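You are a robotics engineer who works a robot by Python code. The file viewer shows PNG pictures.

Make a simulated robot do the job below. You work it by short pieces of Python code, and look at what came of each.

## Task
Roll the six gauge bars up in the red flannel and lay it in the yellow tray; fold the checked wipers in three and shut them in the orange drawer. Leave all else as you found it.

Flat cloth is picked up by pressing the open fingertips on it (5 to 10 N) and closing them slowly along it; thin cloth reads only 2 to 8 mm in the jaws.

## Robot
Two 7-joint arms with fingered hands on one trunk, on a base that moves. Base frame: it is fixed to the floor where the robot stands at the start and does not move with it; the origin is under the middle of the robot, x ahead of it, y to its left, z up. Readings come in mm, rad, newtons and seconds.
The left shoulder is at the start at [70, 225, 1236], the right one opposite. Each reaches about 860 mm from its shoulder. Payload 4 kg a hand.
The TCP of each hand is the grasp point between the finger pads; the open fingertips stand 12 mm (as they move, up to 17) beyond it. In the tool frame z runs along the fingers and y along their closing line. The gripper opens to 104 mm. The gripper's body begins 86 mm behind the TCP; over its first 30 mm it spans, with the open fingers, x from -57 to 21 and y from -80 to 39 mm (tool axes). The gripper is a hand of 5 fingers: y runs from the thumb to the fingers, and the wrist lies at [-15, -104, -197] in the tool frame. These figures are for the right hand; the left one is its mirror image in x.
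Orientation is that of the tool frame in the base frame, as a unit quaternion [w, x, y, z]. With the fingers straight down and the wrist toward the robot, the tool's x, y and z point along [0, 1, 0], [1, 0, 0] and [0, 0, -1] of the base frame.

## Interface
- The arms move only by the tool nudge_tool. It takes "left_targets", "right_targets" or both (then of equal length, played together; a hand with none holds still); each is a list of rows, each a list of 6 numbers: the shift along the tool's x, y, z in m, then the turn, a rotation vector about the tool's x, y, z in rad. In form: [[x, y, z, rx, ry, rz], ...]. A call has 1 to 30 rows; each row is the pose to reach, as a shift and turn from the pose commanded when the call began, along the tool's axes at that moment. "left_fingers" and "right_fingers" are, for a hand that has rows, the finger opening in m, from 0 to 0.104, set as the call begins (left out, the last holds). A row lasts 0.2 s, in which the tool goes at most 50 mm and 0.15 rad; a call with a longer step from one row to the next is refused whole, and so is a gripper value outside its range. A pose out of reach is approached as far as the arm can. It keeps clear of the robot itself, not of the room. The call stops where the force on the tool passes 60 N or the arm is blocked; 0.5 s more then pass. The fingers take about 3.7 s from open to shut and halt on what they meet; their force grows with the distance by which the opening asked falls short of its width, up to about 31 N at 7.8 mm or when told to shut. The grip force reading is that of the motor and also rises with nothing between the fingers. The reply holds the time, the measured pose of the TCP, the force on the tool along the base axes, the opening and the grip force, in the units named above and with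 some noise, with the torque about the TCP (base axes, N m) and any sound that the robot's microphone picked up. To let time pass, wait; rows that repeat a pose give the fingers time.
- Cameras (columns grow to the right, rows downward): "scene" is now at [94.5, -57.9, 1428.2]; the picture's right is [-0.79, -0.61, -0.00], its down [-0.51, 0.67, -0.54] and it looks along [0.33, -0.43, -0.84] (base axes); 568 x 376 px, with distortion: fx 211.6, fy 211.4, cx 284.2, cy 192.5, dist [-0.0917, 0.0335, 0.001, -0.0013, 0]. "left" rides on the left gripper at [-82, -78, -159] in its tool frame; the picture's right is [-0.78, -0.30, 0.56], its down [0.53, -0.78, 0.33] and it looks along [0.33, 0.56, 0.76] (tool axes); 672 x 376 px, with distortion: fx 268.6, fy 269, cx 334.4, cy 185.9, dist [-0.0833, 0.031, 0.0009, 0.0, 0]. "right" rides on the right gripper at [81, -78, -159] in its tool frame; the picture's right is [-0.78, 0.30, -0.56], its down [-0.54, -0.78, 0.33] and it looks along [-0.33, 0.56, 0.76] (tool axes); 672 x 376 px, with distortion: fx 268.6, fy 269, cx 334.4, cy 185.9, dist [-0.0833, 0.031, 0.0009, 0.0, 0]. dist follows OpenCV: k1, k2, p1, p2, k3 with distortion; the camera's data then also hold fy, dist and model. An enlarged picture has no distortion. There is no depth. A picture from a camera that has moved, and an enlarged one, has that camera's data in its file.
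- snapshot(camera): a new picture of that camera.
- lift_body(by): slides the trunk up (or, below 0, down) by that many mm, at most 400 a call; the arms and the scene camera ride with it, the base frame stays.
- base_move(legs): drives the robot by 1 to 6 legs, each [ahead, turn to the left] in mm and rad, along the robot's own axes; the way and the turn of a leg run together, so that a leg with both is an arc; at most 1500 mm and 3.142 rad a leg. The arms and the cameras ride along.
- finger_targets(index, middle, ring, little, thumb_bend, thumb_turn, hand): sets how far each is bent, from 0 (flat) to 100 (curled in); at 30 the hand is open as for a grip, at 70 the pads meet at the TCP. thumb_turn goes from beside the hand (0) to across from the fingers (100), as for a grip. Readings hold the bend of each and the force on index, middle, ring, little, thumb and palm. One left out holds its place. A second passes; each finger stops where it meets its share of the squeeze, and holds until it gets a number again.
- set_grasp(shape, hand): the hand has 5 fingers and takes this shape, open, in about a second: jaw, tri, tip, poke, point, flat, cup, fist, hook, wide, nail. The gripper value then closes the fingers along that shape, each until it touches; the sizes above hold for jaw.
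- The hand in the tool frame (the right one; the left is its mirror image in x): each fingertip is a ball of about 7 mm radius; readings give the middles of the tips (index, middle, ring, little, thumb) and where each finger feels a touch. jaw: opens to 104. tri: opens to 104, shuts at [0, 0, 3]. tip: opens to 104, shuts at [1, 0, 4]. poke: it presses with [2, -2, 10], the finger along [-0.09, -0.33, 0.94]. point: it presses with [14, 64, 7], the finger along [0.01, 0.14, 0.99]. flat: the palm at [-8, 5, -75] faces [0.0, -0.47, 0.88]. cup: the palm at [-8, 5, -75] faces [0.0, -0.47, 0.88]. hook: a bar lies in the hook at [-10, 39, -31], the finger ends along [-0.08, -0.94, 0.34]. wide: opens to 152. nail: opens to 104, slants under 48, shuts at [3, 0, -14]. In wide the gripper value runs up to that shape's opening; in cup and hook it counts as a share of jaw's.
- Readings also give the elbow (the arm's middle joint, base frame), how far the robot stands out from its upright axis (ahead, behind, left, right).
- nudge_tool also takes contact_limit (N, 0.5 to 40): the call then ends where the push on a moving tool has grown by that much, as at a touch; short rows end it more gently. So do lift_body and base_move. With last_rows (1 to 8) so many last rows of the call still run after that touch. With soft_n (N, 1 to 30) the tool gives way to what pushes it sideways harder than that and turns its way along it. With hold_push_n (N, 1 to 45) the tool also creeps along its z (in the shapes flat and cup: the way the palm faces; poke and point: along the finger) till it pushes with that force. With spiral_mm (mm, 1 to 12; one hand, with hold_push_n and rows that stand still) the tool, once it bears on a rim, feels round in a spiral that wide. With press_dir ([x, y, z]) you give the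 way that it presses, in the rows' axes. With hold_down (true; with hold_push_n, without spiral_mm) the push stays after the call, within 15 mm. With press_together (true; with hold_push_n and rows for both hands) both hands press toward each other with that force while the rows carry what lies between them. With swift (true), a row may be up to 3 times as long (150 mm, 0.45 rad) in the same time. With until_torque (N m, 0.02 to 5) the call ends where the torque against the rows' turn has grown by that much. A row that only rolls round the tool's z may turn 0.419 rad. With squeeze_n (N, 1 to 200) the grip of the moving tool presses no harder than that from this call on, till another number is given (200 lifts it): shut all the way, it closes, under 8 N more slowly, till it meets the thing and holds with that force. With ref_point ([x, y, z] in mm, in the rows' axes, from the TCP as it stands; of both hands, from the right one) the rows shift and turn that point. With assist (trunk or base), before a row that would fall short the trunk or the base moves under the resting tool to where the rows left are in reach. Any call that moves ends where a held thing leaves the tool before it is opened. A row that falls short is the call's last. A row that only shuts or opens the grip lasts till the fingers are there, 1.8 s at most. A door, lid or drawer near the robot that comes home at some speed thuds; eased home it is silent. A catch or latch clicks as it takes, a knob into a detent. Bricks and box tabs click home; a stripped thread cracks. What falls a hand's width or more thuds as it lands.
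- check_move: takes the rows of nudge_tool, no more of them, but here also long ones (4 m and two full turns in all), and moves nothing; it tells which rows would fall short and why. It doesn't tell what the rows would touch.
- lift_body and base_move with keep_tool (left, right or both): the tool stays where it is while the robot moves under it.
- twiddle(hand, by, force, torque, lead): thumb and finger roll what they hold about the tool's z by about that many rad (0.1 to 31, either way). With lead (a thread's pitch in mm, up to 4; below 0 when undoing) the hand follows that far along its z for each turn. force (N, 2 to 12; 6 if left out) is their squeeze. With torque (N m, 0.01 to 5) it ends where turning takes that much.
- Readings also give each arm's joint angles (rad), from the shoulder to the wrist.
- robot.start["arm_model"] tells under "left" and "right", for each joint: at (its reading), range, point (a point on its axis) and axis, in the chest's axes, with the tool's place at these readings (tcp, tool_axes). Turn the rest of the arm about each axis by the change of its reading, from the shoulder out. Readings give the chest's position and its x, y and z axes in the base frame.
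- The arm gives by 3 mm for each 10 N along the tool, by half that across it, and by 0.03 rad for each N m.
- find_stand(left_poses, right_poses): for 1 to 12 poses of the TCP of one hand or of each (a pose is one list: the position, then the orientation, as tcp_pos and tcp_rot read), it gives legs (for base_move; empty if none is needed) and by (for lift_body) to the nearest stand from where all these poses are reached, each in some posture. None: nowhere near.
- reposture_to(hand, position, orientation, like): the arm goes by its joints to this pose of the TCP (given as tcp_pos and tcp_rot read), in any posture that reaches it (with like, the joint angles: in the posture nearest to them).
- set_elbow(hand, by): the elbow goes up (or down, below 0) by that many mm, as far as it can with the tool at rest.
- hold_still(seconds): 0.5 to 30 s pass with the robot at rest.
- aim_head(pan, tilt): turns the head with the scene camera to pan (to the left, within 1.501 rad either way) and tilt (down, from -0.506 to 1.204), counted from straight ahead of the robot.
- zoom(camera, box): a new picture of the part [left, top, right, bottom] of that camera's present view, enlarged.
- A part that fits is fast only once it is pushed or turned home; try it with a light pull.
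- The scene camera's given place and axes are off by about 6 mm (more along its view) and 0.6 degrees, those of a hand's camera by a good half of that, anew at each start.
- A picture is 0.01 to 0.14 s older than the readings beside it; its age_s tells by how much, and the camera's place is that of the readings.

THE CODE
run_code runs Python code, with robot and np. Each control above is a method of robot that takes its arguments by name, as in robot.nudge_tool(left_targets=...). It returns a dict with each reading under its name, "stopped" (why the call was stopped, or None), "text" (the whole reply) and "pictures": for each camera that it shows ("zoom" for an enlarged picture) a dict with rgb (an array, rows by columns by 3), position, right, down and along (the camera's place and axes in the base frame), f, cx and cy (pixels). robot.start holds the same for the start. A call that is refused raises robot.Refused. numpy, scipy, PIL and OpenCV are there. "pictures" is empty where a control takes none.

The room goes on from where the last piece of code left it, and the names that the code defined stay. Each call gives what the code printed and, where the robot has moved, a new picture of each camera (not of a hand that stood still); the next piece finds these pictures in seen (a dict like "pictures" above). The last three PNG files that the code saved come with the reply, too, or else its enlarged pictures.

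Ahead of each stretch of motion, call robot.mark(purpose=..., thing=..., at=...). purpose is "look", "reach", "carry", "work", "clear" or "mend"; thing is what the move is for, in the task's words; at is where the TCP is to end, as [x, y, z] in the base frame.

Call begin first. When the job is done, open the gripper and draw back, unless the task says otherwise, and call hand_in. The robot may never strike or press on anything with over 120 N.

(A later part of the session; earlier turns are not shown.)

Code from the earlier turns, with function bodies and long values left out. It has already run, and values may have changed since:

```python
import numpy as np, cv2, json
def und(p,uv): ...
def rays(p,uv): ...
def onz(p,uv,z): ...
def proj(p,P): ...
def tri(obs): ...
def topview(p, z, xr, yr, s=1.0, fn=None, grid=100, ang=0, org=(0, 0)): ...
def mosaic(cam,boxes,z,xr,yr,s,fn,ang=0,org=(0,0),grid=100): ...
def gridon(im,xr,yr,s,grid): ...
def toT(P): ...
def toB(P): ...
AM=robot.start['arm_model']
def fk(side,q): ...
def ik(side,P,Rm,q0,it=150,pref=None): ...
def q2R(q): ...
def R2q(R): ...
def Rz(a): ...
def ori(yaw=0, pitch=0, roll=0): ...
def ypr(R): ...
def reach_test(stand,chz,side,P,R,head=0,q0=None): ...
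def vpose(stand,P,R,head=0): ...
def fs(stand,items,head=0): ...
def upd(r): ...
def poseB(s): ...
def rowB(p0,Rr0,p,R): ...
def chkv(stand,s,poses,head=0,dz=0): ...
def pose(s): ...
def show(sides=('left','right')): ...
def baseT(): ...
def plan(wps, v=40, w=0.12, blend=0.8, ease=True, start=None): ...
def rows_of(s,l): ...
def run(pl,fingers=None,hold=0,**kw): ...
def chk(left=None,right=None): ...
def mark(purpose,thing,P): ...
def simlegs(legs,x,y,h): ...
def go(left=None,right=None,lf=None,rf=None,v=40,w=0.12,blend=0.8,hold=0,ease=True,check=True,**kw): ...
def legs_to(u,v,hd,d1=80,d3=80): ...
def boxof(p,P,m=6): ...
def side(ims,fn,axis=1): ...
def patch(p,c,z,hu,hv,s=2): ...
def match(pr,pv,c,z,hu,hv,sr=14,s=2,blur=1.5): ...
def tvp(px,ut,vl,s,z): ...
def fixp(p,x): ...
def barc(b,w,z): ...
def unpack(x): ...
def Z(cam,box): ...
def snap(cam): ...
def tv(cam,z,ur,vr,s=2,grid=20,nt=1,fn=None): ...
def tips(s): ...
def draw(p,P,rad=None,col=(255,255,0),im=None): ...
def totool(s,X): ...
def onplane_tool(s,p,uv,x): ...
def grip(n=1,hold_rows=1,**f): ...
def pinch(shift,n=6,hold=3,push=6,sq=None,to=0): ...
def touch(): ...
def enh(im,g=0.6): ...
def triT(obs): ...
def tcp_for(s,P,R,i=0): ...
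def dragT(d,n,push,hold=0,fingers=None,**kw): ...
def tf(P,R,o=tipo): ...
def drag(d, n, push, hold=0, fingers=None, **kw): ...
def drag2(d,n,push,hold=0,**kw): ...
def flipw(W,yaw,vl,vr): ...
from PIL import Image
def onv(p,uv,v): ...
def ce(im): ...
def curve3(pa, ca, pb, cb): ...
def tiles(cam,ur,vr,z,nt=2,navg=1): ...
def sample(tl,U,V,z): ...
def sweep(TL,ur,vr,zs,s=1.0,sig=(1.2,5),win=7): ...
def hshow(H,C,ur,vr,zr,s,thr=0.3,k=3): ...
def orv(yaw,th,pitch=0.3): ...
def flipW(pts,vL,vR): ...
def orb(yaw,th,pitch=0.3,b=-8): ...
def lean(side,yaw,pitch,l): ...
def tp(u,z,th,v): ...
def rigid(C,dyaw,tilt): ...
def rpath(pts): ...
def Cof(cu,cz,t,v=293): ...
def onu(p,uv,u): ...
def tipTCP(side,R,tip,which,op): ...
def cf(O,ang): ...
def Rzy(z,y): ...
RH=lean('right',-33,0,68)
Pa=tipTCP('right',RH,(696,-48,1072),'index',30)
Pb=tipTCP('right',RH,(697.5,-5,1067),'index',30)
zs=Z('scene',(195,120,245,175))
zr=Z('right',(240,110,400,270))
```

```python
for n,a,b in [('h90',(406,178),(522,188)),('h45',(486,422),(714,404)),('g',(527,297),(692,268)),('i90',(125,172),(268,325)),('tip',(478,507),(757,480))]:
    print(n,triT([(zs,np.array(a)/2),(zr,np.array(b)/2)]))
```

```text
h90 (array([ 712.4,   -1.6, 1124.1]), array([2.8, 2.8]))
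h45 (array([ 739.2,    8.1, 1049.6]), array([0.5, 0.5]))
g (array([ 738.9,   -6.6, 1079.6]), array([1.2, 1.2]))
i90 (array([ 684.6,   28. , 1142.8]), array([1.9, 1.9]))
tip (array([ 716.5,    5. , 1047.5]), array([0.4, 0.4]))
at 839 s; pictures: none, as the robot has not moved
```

```python
RH=lean('right',-50,0,68)
Pa=tipTCP('right',RH,(675,-50,1068),'index',30)
chk(right=[(Pa,RH),(tipTCP('right',RH,(700,-3,1067),'index',30),RH)])
```

```text
chk: every row is in reach
at 842 s; pictures: scene
```

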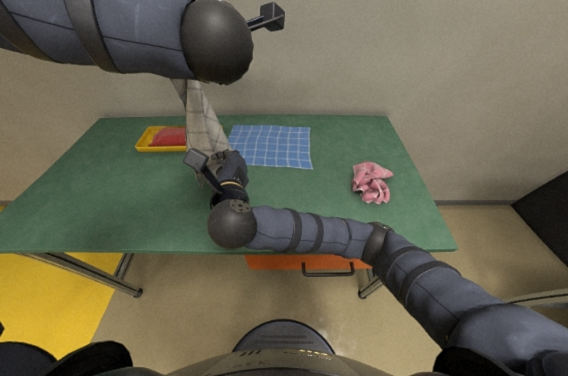

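```python
RH=lean('right',-22,0,66)
Pa=tipTCP('right',RH,(678,-75,1072),'index',30)
mark('mend','white wiper, second corner',(680,10,1067))
go(right=[(Pa,RH)],v=14,hold=6);show(['right'])
zs=Z('scene',(185,115,255,190));zr=Z('right',(170,110,370,310))
Image.fromarray(zs['rgb']).resize((1136,754),Image.LANCZOS).save('a.png')
Image.fromarray(zr['rgb']).resize((1344,756),Image.LANCZOS).save('b.png')
print(toT(zr['position']))
```

```text
t 844.6 stopped None
right [ 656.3  -69.9 1074. ] ypr [-21.9   0.1  66.2] open 30.0 grip 0.0 F [-1.4  2.2  1.1] ff [0.0, 0.0, 0.1, 0.0, 0.1, 0.0] elb [ 516. -472.  986.] q [0.84, 0.28, -1.16, 2.31, -0.03, -1.48, 2.25]
  > right joints allow a turn about the tool's z of: [1.222, -6.109]
[ 538.86 -142.36 1213.1 ]
at 845 s; pictures: scene, right, a.png, b.png
```

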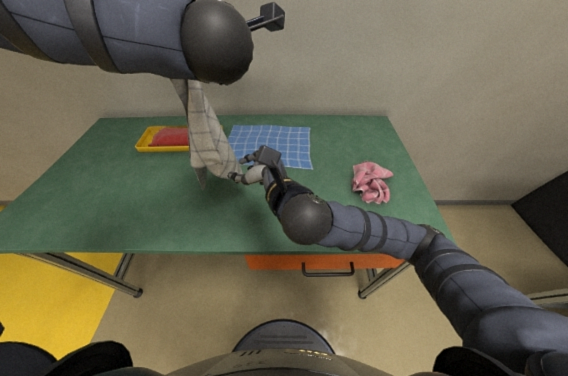

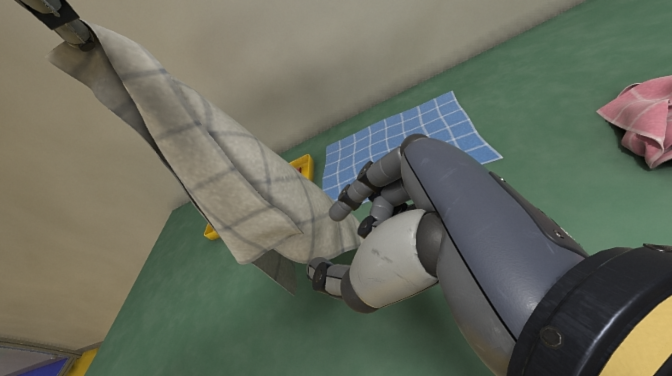

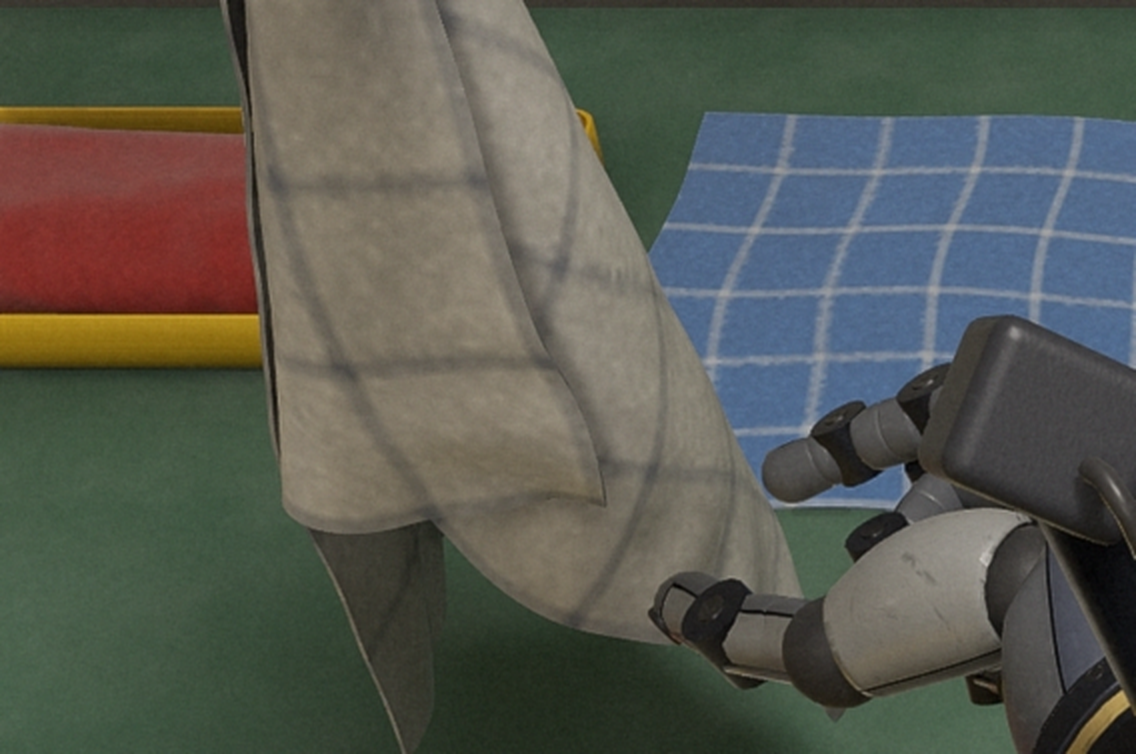

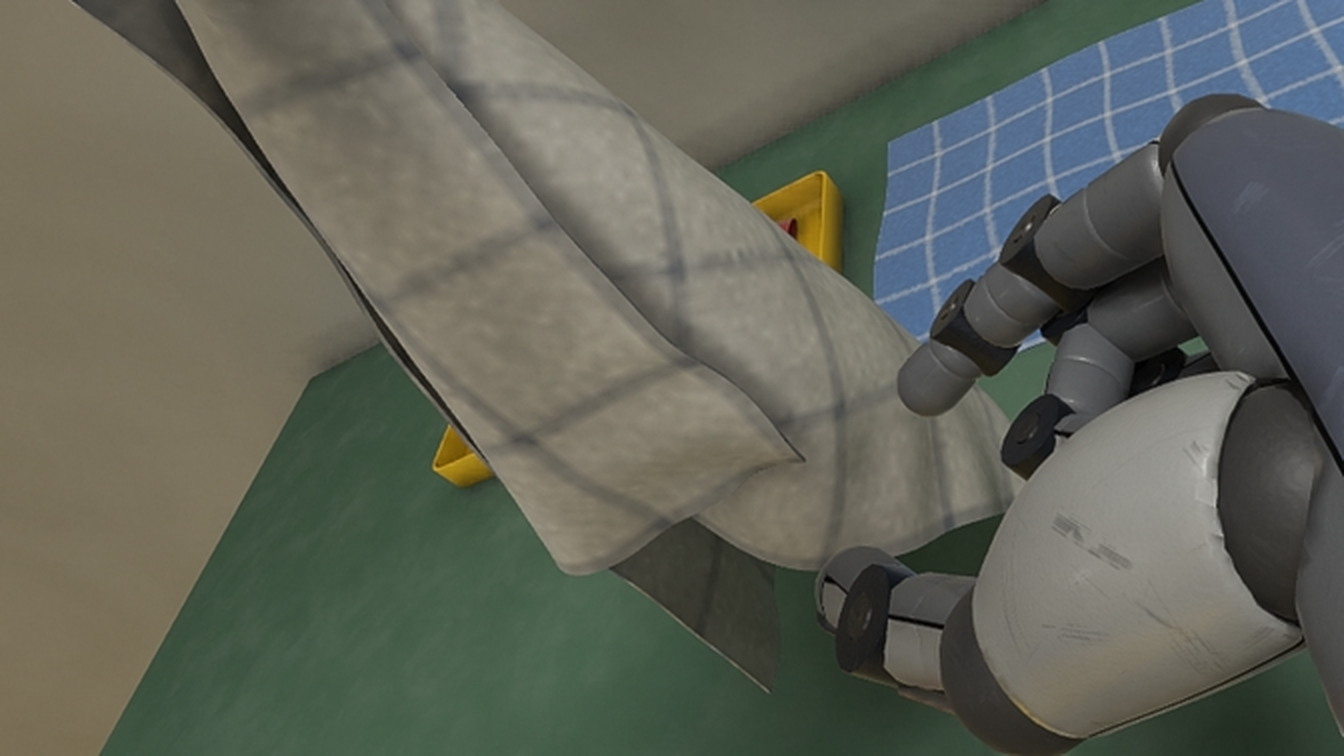

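```python
for n,a,b in [('tip',(793,470),(930,378)),('B',(604,505),(803,460)),('h45',(548,360),(692,362)),('h90',(484,182),(550,222)),('g1',(560,266),(676,268)),('g2',(655,468),(840,408)),('g3',(580,622),(828,562)),('g4',(733,476),(935,395)),('i45',(340,366),(522,440)),('i0',(432,515),(672,520))]:
    print(n,triT([(zs,np.array(a)/2),(zr,np.array(b)/2)]))
print(tips('right')[0])
```

```text
tip (array([ 660.9,  -80.8, 1086.9]), array([0.6, 0.6]))
B (array([ 686. ,  -26.4, 1050.8]), array([0.1, 0.1]))
h45 (array([ 690.9,  -21.8, 1090.5]), array([0.6, 0.6]))
h90 (array([ 698.5,  -17.2, 1133.3]), array([0.2, 0.2]))
g1 (array([ 709.7,  -23.6, 1102.7]), array([0.2, 0.2]))
g2 (array([ 698.5,  -36.6, 1050.8]), array([0.2, 0.2]))
g3 (array([ 676.6,  -14.9, 1019.9]), array([0.6, 0.6]))
g4 (array([ 714.5,  -51. , 1029.6]), array([3.1, 3.1]))
i45 (array([ 682.1,   21.3, 1096.1]), array([0.4, 0.4]))
i0 (array([ 683.6,   14.9, 1049.5]), array([0.2, 0.2]))
[ 678.43  -75.6  1072.39]
at 845 s; pictures: none, as the robot has not moved
```

```python
RH=lean('right',-50,0,70)
Pa=tipTCP('right',RH,(694,-52,1080),'index',30);Pb=tipTCP('right',RH,(703,-38,1080),'index',30);Pc=tipTCP('right',RH,(703,-6,1078),'index',30)
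go(right=[(Pa,RH),(Pb,RH),(Pc,RH)],v=[12,6,6],hold=2);show(['right']);print(tips('right'))
zr=Z('right',(240,140,420,320))
Image.fromarray(zr['rgb']).resize((1344,756),Image.LANCZOS).save('b.png')
```

```text
t 848.4 stopped None
right [ 686.     8.8 1078.7] ypr [-50.1   0.3  69.7] open 30.0 grip 0.0 F [-0.7  1.1  1.7] ff [0.0, 0.1, 0.1, 0.1, 0.0, 0.0] elb [ 554. -318. 1041.] q [1.06, -0.18, -1.44, 1.83, -0.27, -1.95, 2.67]
  > right joints allow a turn about the tool's z of: [0.349, -3.84]
[[ 702.95   -6.66 1077.37]
 [ 646.62  -18.32 1087.43]
 [ 635.62  -24.75 1074.47]
 [ 626.57  -30.54 1065.83]
 [ 673.02   28.79 1077.3 ]]
at 849 s; pictures: scene, right, b.png
```

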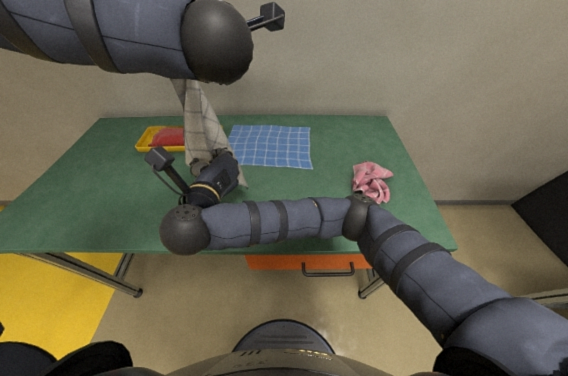

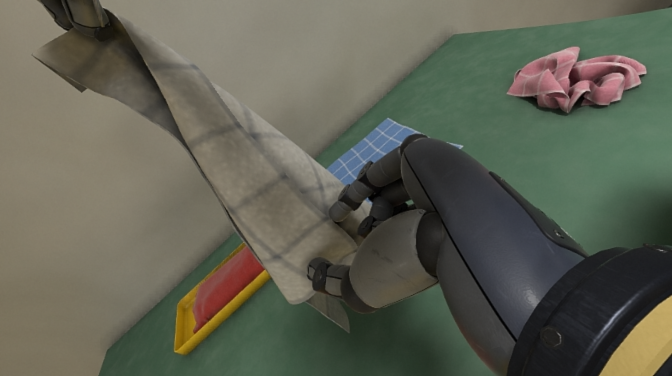

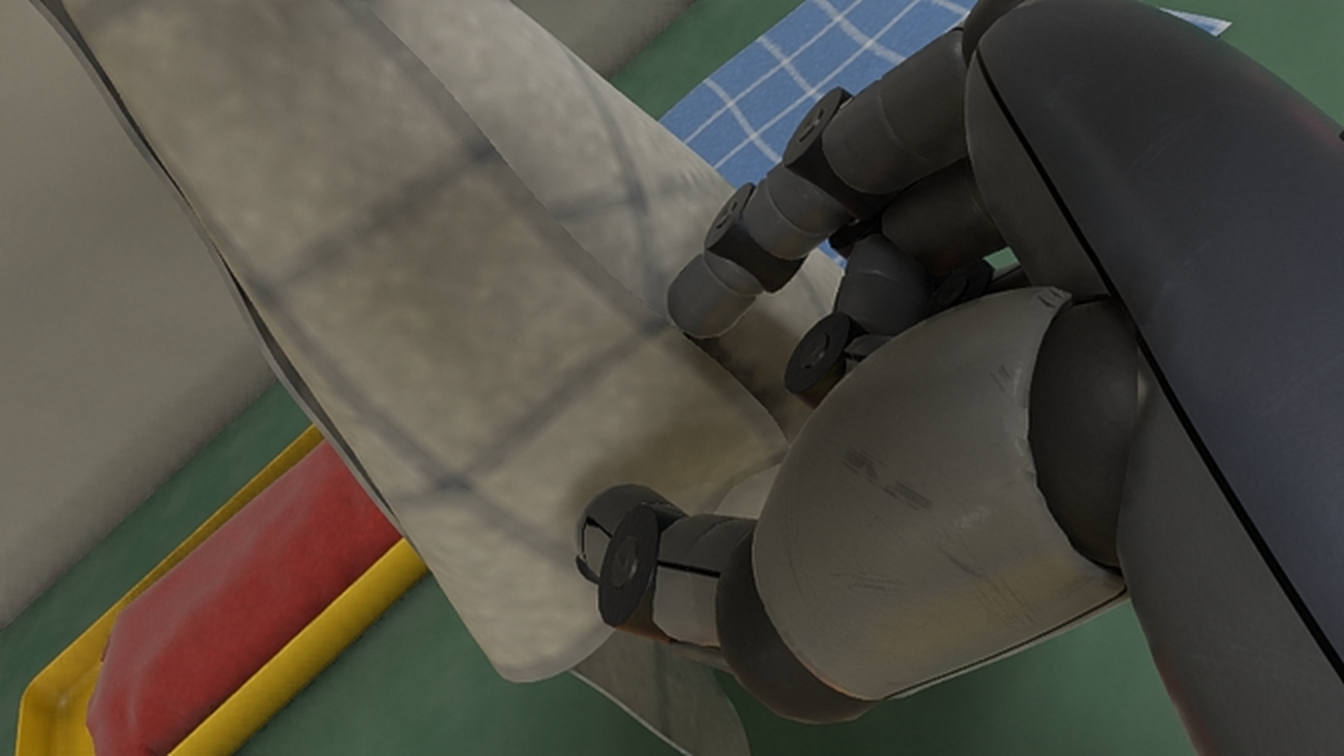

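```python
RH=lean('right',-38,0,70)
Pa=tipTCP('right',RH,(706,-24,1074),'index',42);Pb=tipTCP('right',RH,(762,-16,1078),'index',42)
go(right=[(Pa,RH),(Pb,RH)],rf=42,v=[8,9],hold=3);show(['right']);print(tips('right'))
zr=Z('right',(240,140,420,320))
Image.fromarray(zr['rgb']).resize((1344,756),Image.LANCZOS).save('b.png')
zs=Z('scene',(180,100,280,200));Image.fromarray(zs['rgb']).resize((1136,754),Image.LANCZOS).save('a.png')
```

```text
t 854.4 stopped None
right [ 737.6   -0.9 1079.6] ypr [-38.   -0.1  70.1] open 41.3 grip 0.1 F [-2.7  0.4  0.8] ff [0.0, 0.0, 0.0, 0.0, 0.0, 0.0] elb [ 568. -384. 1048.] q [1.1, 0.02, -1.37, 1.86, -0.13, -1.59, 2.62]
  > right joints allow a turn about the tool's z of: [1.047, -4.189]
[[ 762.18  -15.06 1078.55]
 [ 704.77  -35.79 1088.02]
 [ 695.35  -44.26 1074.99]
 [ 687.71  -51.75 1066.28]
 [ 715.79   18.64 1078.7 ]]
at 855 s; pictures: scene, right, b.png, a.png
```

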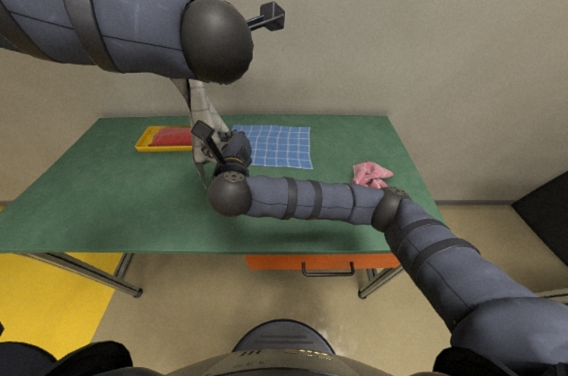

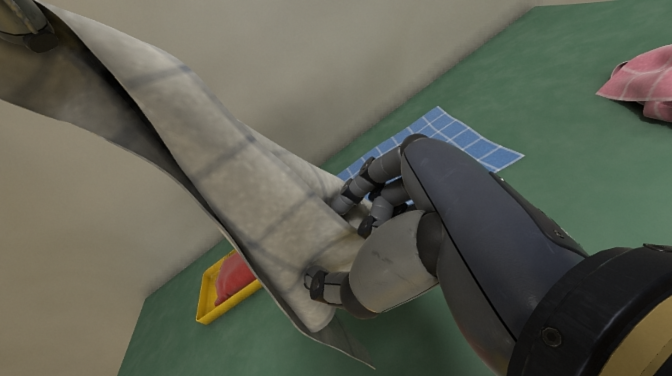

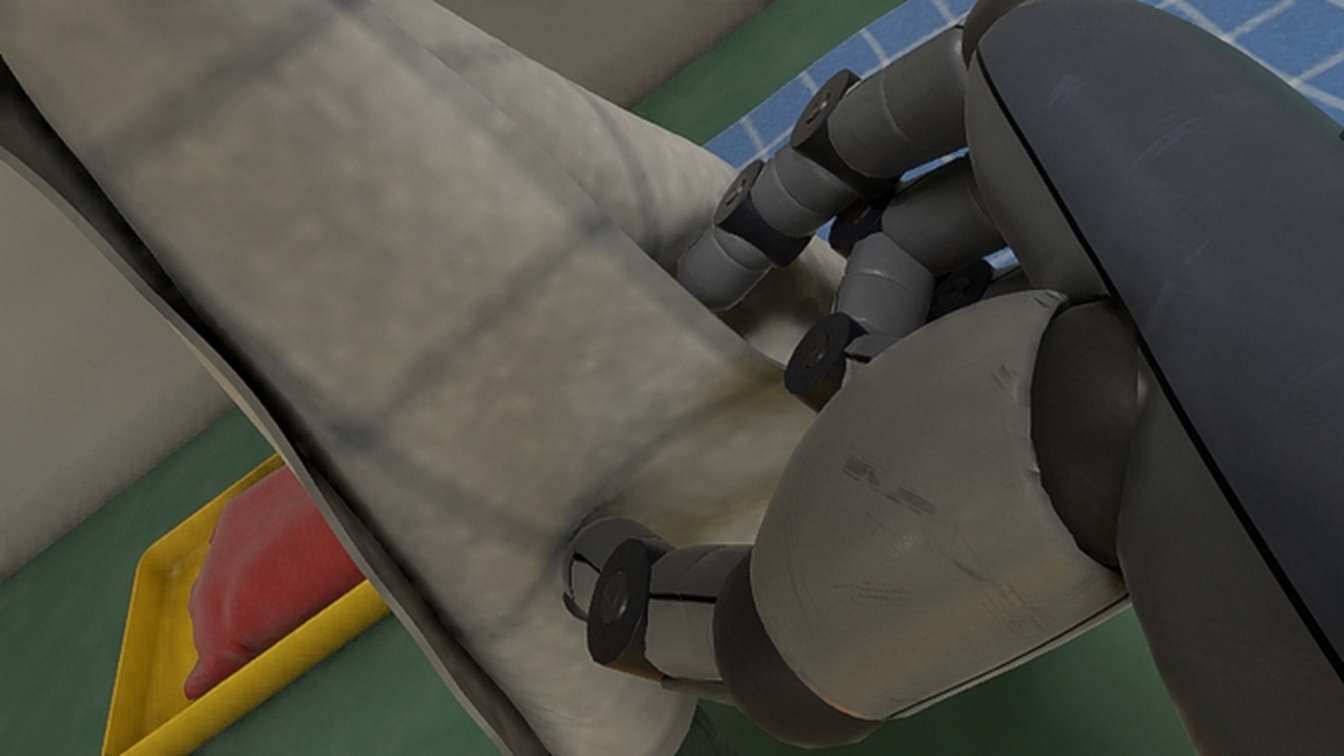

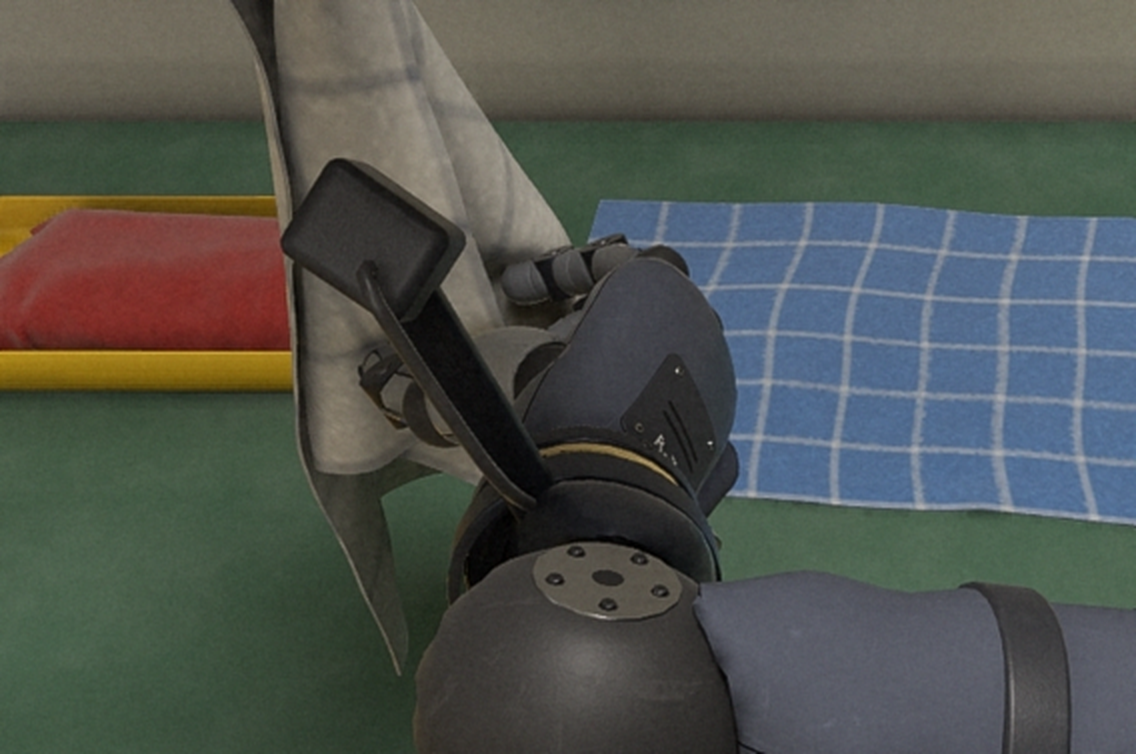

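```python
go(right=[((738,4,1064),RH)],v=6)
zr=Z('right',(240,140,420,320));a=zr['rgb']
grip(n=8,right=0,squeeze_n=14);show(['right']);print(tips('right'))
zr=Z('right',(240,140,420,320));side([a,zr['rgb']],'b.png')
```

```text
t 860.7 stopped None
right [ 738.2    4.1 1064.1] ypr [-38.   -0.1  70.1] open 0.0 grip 13.9 F [-1.6  1.9  1.6] ff [0.1, 0.0, 0.0, 0.0, 0.1, 0.0] elb [ 564. -382. 1040.] q [1.07, 0.01, -1.39, 1.83, -0.16, -1.56, 2.64]
  > right joints allow a turn about the tool's z of: [1.047, -4.189]
[[ 744.31    5.37 1064.92]
 [ 701.32  -39.16 1076.45]
 [ 691.78  -46.8  1062.68]
 [ 687.16  -54.33 1053.09]
 [ 733.74   11.17 1062.23]]
at 861 s; pictures: scene, right, b.png
```

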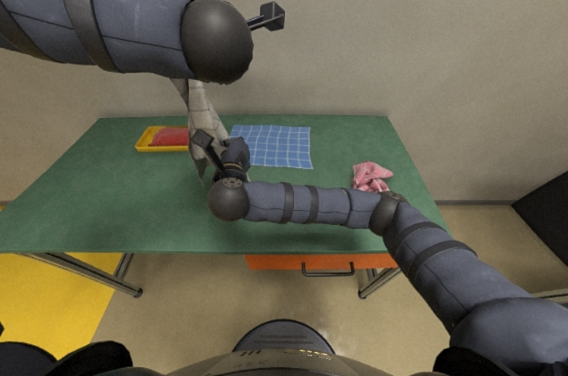

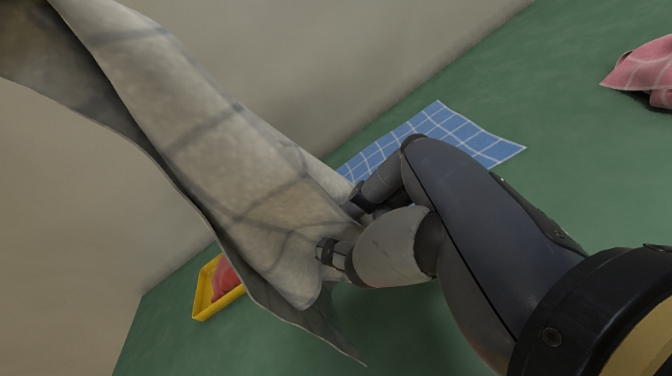

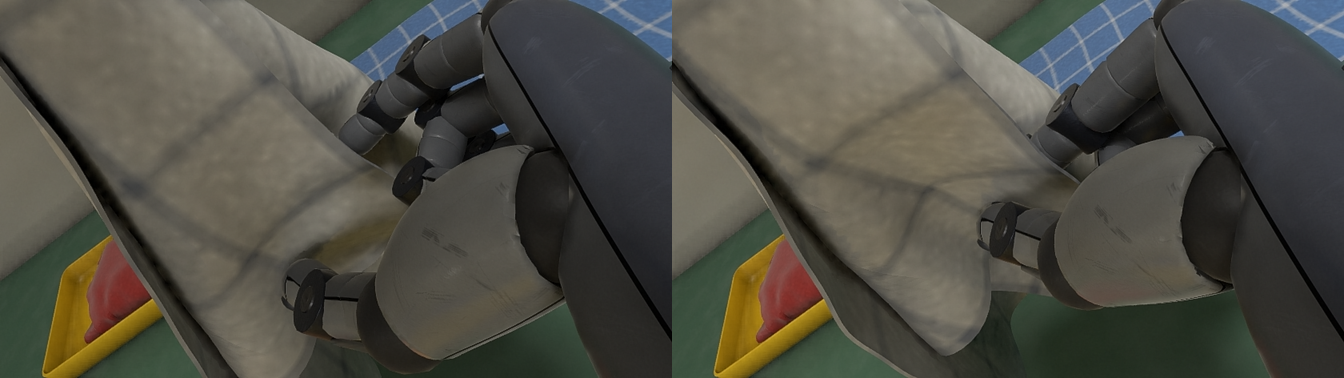

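```python
Lw=[];Rw=[]
for k,(a,hd) in enumerate([(33,96),(62,97),(90,100)]):
    f=(k+1)/3;m=np.array([739,12,1160])*(1-f)+np.array([725,8,1195])*f
    d=np.array([0,np.sin(np.radians(a)),np.cos(np.radians(a))])*hd
    Lw.append((m+d,lean('left',50*(1-f),40-15*f,10+5*f)));Rw.append((m-d,lean('right',-38*(1-f),25*f,70-55*f)))
mark('work','spread the white wiper',Lw[-1][0])
go(left=Lw,right=Rw,v=14,w=0.07,hold=5);show(['left','right'])
zs=Z('scene',(140,20,340,230));Image.fromarray(zs['rgb']).resize((1136,754),Image.LANCZOS).save('a.png')
```

```text
t 865.4 stopped None
left [ 725.1  108.4 1195.3] ypr [  0.   25.  -14.9] open 3.9 grip 14.0 F [2.1 1.  1.3] ff [0.0, 0.0, 0.1, 0.0, 0.0, 0.0] elb [ 327.  374. 1242.] q [2.37, 1.41, -1.98, 2.19, 1.23, -0.88, 1.0]
right [ 724.6  -92.  1194.5] ypr [-0.4 24.7 15.1] open 0.0 grip 13.8 F [-0.9 -0.2  1.4] ff [0.0, 0.0, 0.1, 0.1, 0.0, 0.0] elb [ 596. -452. 1235.] q [1.67, 0.22, -1.26, 1.96, 0.68, -1.68, 1.6]
  > left joints allow a turn about the tool's z of: [3.665, -2.269]
  > right joints allow a turn about the tool's z of: [1.571, -4.189]
at 866 s; pictures: scene, right, left, a.png
```

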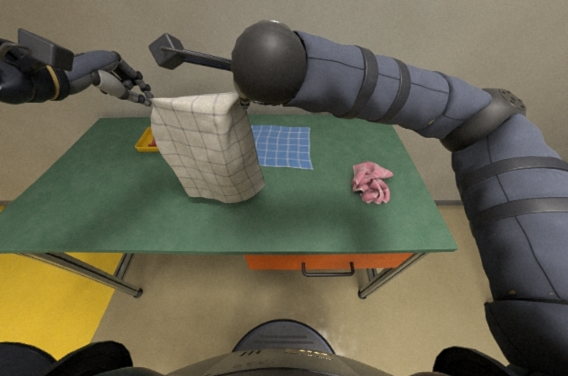

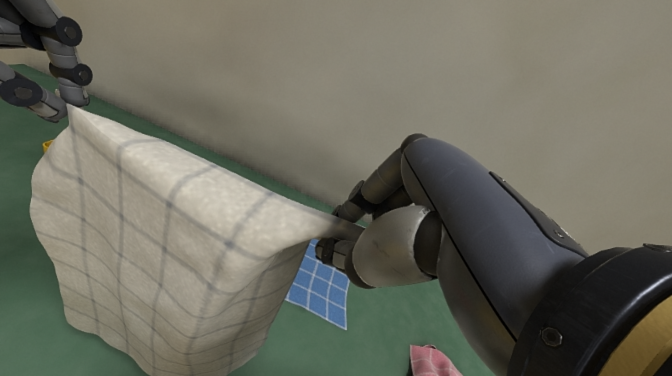

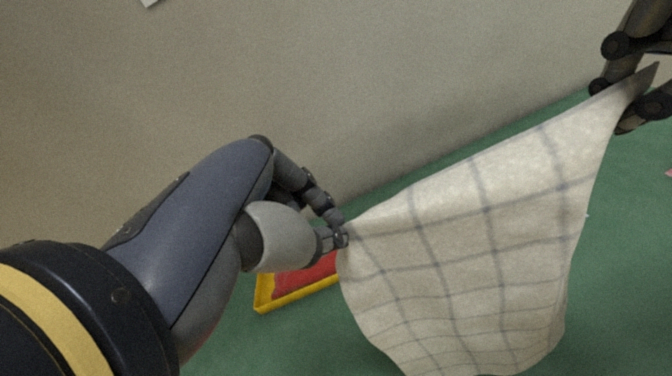

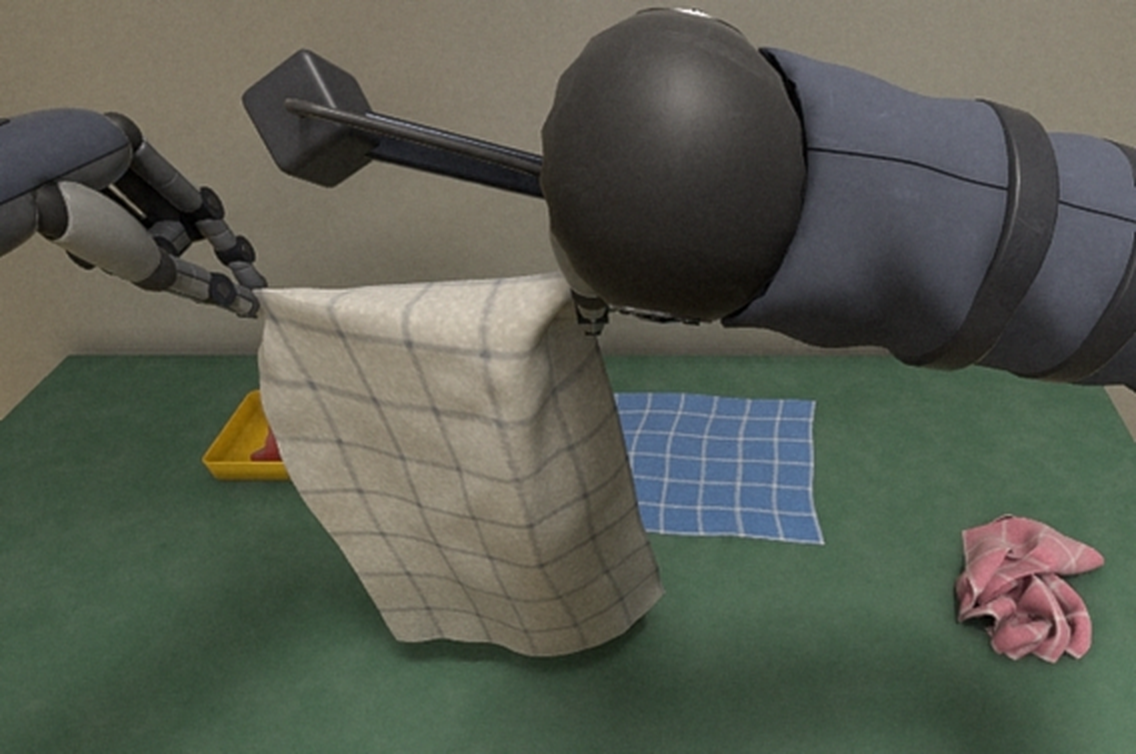

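```python
pl_=snap('left');pr_=snap('right')
for n,a,b in [('a',(420,226),(120,167)),('b',(487,209),(166,200)),('c',(566,187),(229,245)),('t1',(411,188),(130,142)),('t2',(471,158),(200,171)),('t3',(542,126),(271,196))]:
    print(n,triT([(pl_,a),(pr_,b)]))
z1=Z('left',(560,40,672,160));z2=Z('right',(20,70,160,190));side([z1['rgb'],z2['rgb']],'a.png')
for p in [(398,641),(500,648),(560,655),(664,594)]:
    print(toT(onz(zs,np.array([p])/2,850)[0]).round())
```

```text
a (array([ 705.4,   51.4, 1186.8]), array([0.6, 0.6]))
b (array([ 692.2,   12.2, 1190.7]), array([0.1, 0.1]))
c (array([ 685. ,  -32.7, 1186.7]), array([0.5, 0.5]))
t1 (array([ 709.2,   46.8, 1210.9]), array([4.6, 4.6]))
t2 (array([ 713.5,    4.2, 1209.2]), array([4., 4.]))
t3 (array([ 712.8,  -42. , 1211.8]), array([1.2, 1.2]))
[736. 143. 850.]
[729.  44. 850.]
[721. -14. 850.]
[ 798. -108.  850.]
at 867 s; pictures: a.png
```

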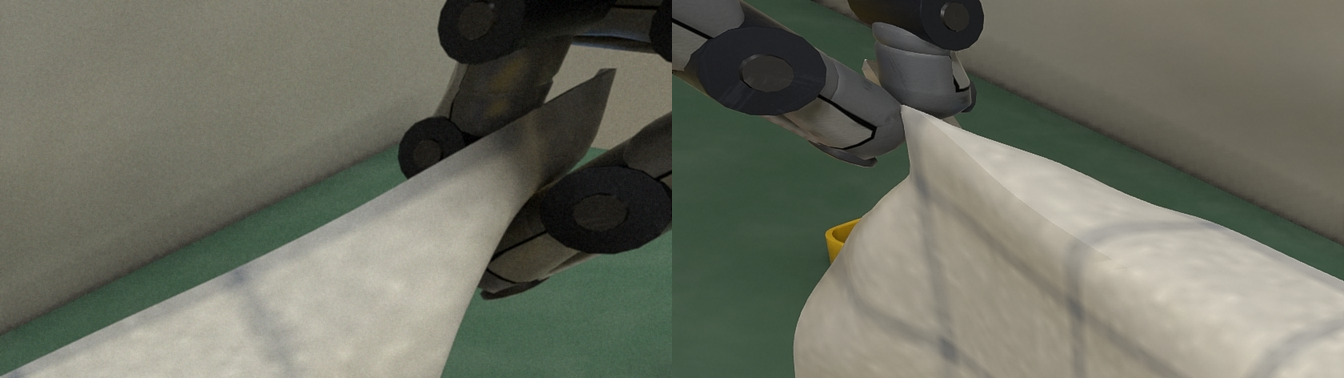

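```python
print(np.round(AM['right']['range'],2))
for u,z,p in [(600,1160,0),(600,1160,10),(620,1160,10),(620,1160,0),(580,1160,-10),(640,1160,15)]:
    print(u,z,p,end=' ');chk(left=[((u,108,z),lean('left',0,p,15))],right=[((u,-92,z),lean('right',0,p,15))])
```

```text
[[-1.15  2.97]
 [-0.4   2.57]
 [-2.57  2.57]
 [ 0.03  2.51]
 [-2.86  2.86]
 [-2.01  2.01]
 [-3.    3.  ]]
600 1160 0 chk: every row is in reach
600 1160 10 chk: every row is in reach
620 1160 10 chk: every row is in reach
620 1160 0 chk: every row is in reach
580 1160 -10 chk: every row is in reach
640 1160 15 chk: every row is in reach
at 867 s; pictures: scene
```

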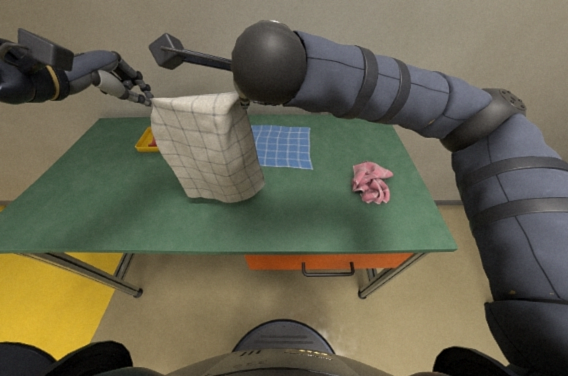

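```python
def two(pts,vl,vr,l=15):
    return dict(left=[((u,vl,827+h),lean('left',0,p,l)) for u,h,p in pts],right=[((u,vr,827+h),lean('right',0,p,l)) for u,h,p in pts])
mark('carry','white wiper',(880,108,947))
go(**two([(582,340,-6),(640,282,-6),(760,222,-4),(880,120,0)],108,-91),v=[18,14,18,18],w=0.08,hold=1);show(['left','right'])
im=tv('scene',823,(540,940),(-220,240),2,40,3,'a.png')
```

```text
t 874.2 stopped None
left [880.  107.9 948.6] ypr [ -0.2   0.2 -15.2] open 3.5 grip 13.9 F [-0.3  0.4  0.9] ff [0.0, 0.0, 0.1, 0.0, 0.0, 0.0] elb [ 501.  286. 1232.] q [1.77, 0.84, -2.09, 1.37, 1.65, -0.55, 0.64]
right [880.2 -91.1 948.2] ypr [ 0.1  0.1 15. ] open 0.0 grip 14.7 F [ 0.8 -0.2 -0.3] ff [0.0, 0.1, 0.0, 0.0, 0.0, 0.0] elb [ 600. -412. 1156.] q [1.45, 0.1, -1.57, 1.13, 0.96, -1.01, 1.28]
  > left joints allow a turn about the tool's z of: [1.222, -1.92]
  > right joints allow a turn about the tool's z of: [0.873, -1.396]
at 874 s; pictures: scene, right, left, a.png
```

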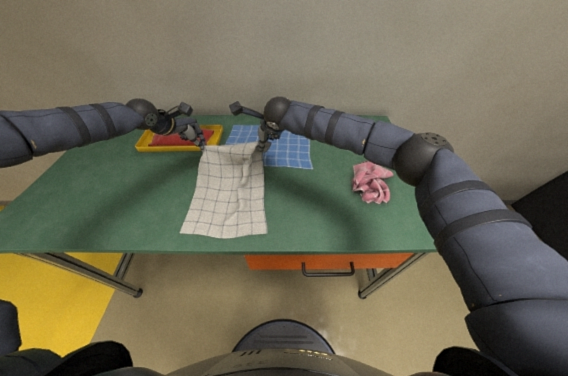

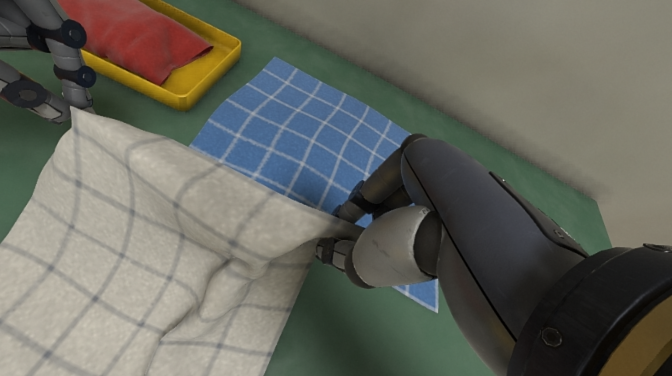

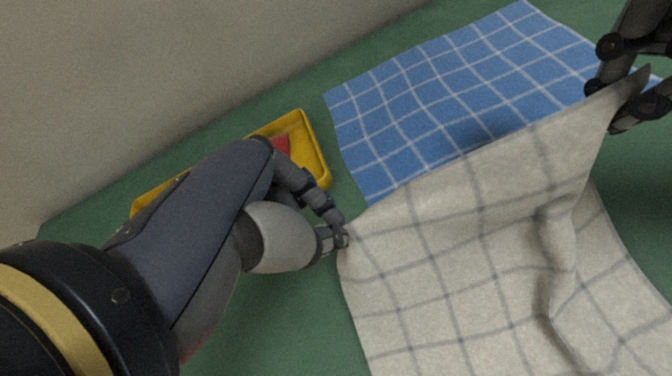

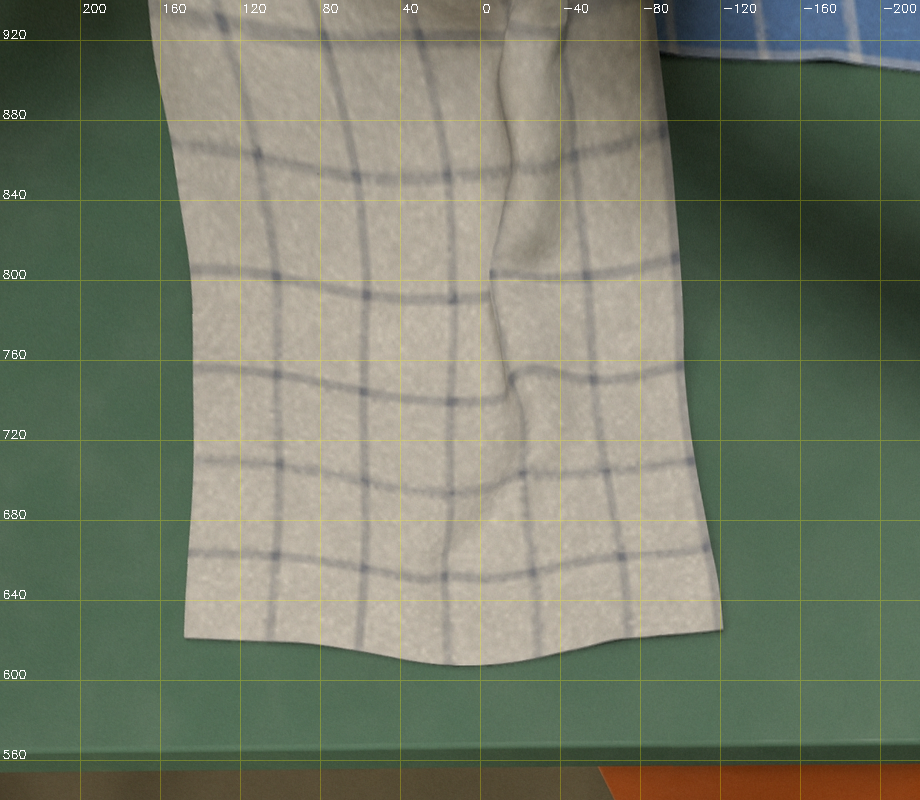

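```python
mark('work','fold the white wiper',(788,108,850))
go(**two([(858,76,8),(822,50,22),(788,25,35)],110,-90),v=[12,12,10],w=0.08,blend=0.5,hold=1);show(['left','right'])
ims=[tv(c,826,(580,920),(-160,190),1.6,40,2) for c in ['scene']]
side(ims,'a.png')
z1=Z('left',(200,100,672,376));z2=Z('right',(0,50,420,376));side([z1['rgb'],z2['rgb']],'b.png')
```

```text
t 877.6 stopped None
left [788.3 110.1 851.7] ypr [  0.4  34.7 -14.9] open 3.5 grip 14.1 F [2.6 2.8 0.9] ff [0.1, 0.1, 0.0, 0.0, 0.0, 0.0] elb [ 375.  345. 1084.] q [0.72, 1.15, -1.32, 1.81, -0.66, -0.5, 2.15]
right [788.1 -89.4 851.9] ypr [-0.3 35.  15. ] open 0.0 grip 14.0 F [-1.3  0.3 -0.4] ff [0.0, 0.0, 0.0, 0.0, 0.1, 0.1] elb [ 567. -443. 1055.] q [1.14, 0.2, -1.86, 1.59, -0.25, -1.25, 2.06]
  > left joints allow a turn about the tool's z of: [0.349, -2.793]
  > right joints allow a turn about the tool's z of: [1.92, -4.538]
at 879 s; pictures: scene, right, left, a.png, b.png
```

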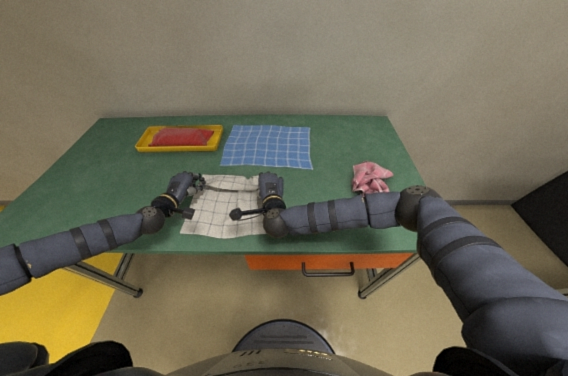

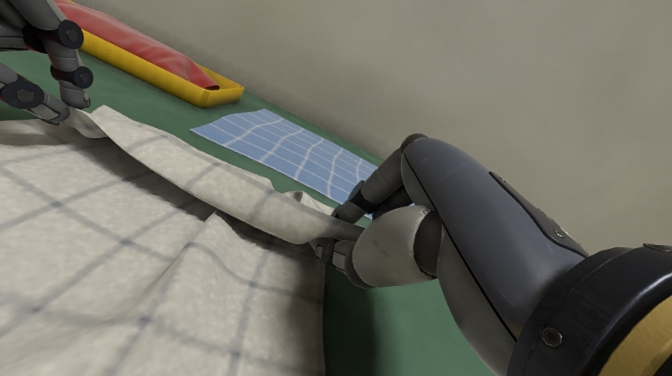

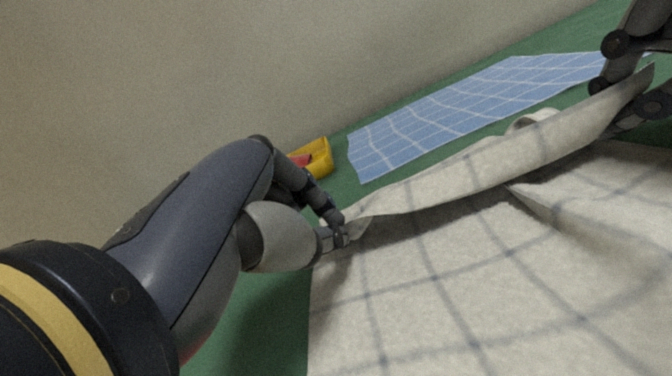

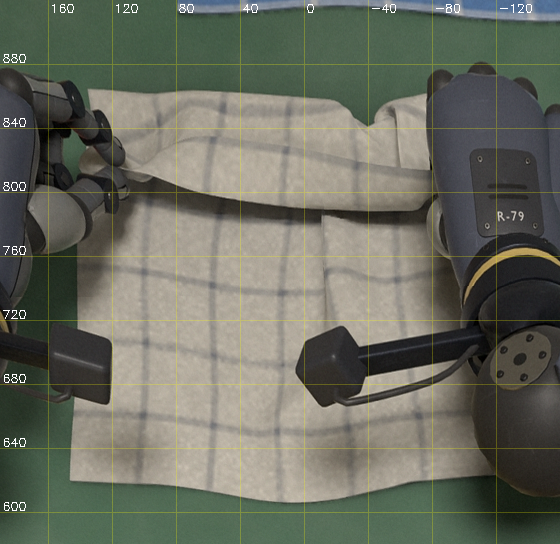

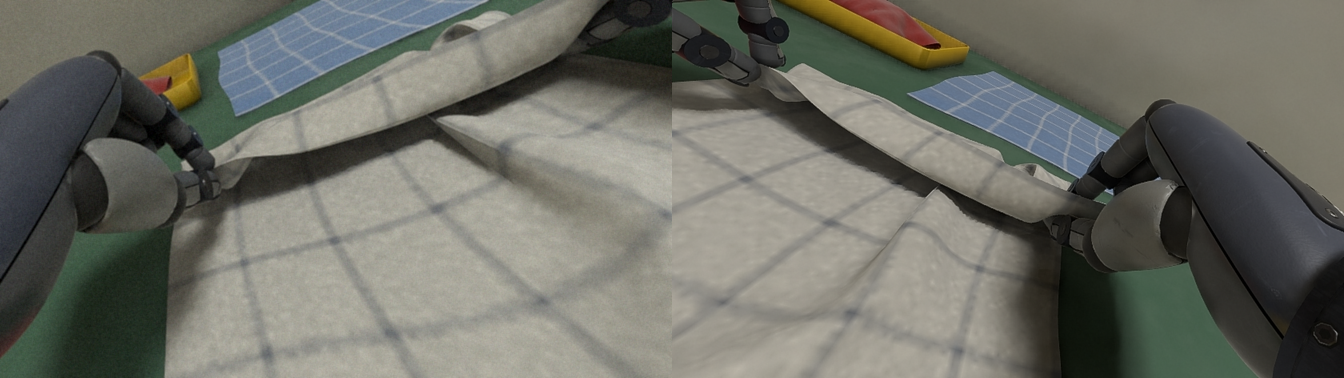

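```python
mark('clear','white wiper',(760,170,880))
grip(n=4,left=22,right=22)
go(left=[((780,150,858),lean('left',0,33,15)),((700,165,900),lean('left',0,15,10))],right=[((775,-135,856),lean('right',0,33,15)),((700,-150,900),lean('right',0,15,10))],v=[10,20],lf=56,rf=56,hold=1);show(['left','right'])
ims=[tv(c,826,(580,920),(-160,190),1.6,40,2) for c in ['scene']]
side(ims,'a.png')
z1=Z('left',(300,60,672,330));z2=Z('right',(0,60,372,330));side([z1['rgb'],z2['rgb']],'b.png')
```

```text
t 883.1 stopped None
left [699.9 164.7 900. ] ypr [ -0.3  15.3 -10.1] open 54.6 grip 0.1 F [1.7 1.7 0.2] ff [0.0, 0.0, 0.1, 0.0, 0.0, 0.0] elb [ 312.  378. 1174.] q [1.09, 1.49, -1.55, 2.11, 0.39, -0.51, 1.35]
right [ 700.  -150.9  899.6] ypr [ 0.2 15.4 10.1] open 54.2 grip 0.0 F [-0.5 -0.1 -0.6] ff [0.1, 0.1, 0.0, 0.0, 0.1, 0.1] elb [ 571. -507. 1104.] q [1.29, 0.39, -1.75, 2.05, 0.26, -1.46, 1.86]
  > left joints allow a turn about the tool's z of: [0.175, -2.269]
  > right joints allow a turn about the tool's z of: [1.396, -4.014]
at 883 s; pictures: scene, right, left, a.png, b.png
```

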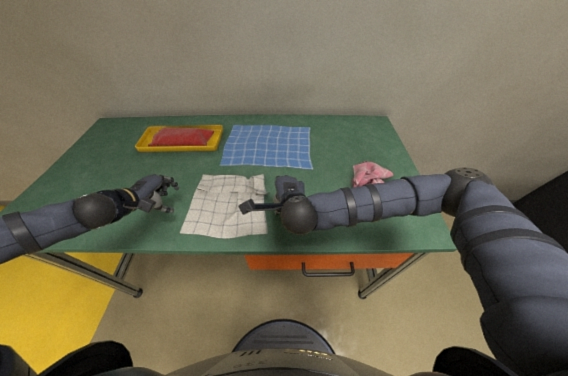

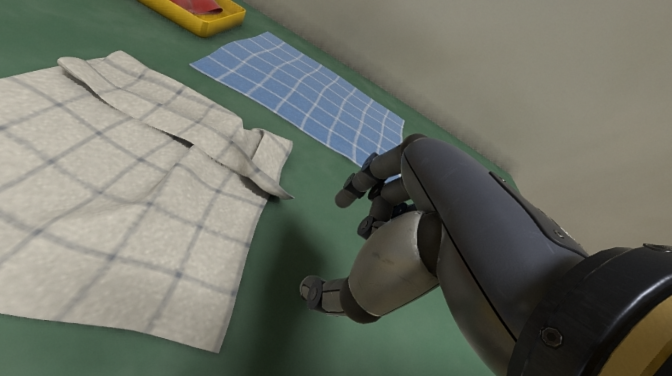

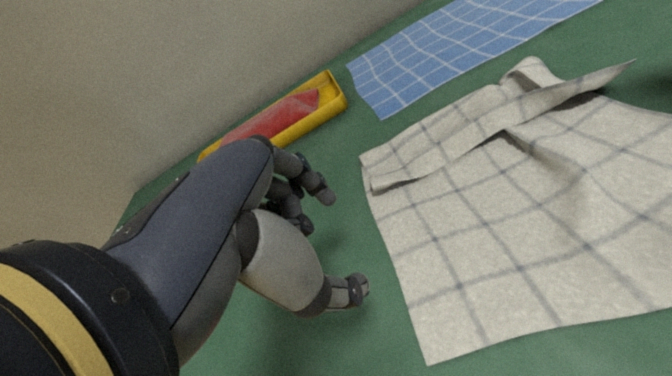

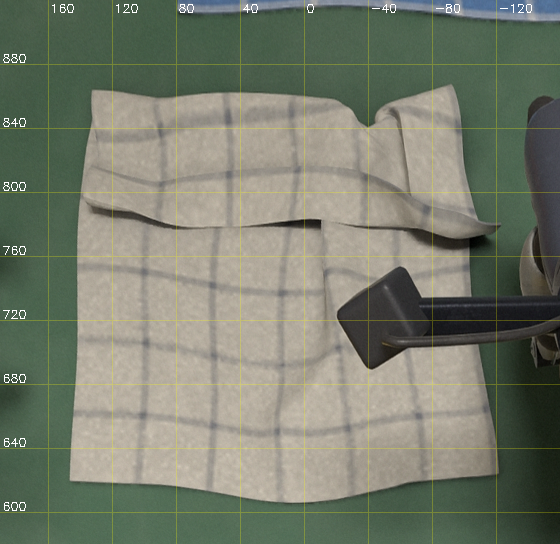

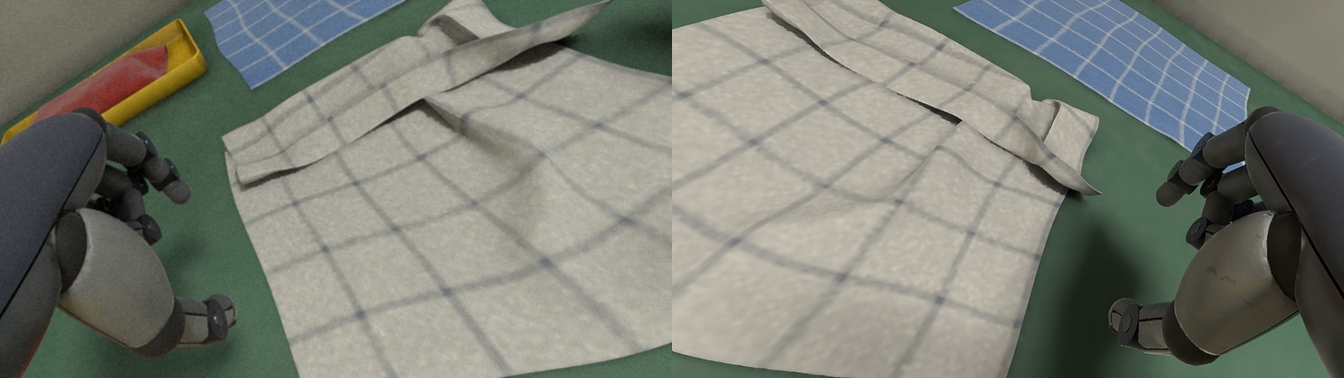

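```python
z1=Z('left',(345,120,465,215));z2=Z('right',(170,105,310,215));z3=Z('left',(470,45,650,150));z4=Z('scene',(192,168,275,205))
side([z1['rgb'],z3['rgb']],'a.png')
Image.fromarray(z2['rgb']).resize((1344,756),Image.LANCZOS).save('b.png')
Image.fromarray(z4['rgb']).resize((1136,754),Image.LANCZOS).save('c.png')
```

```text
at 883 s; pictures: a.png, b.png, c.png
```

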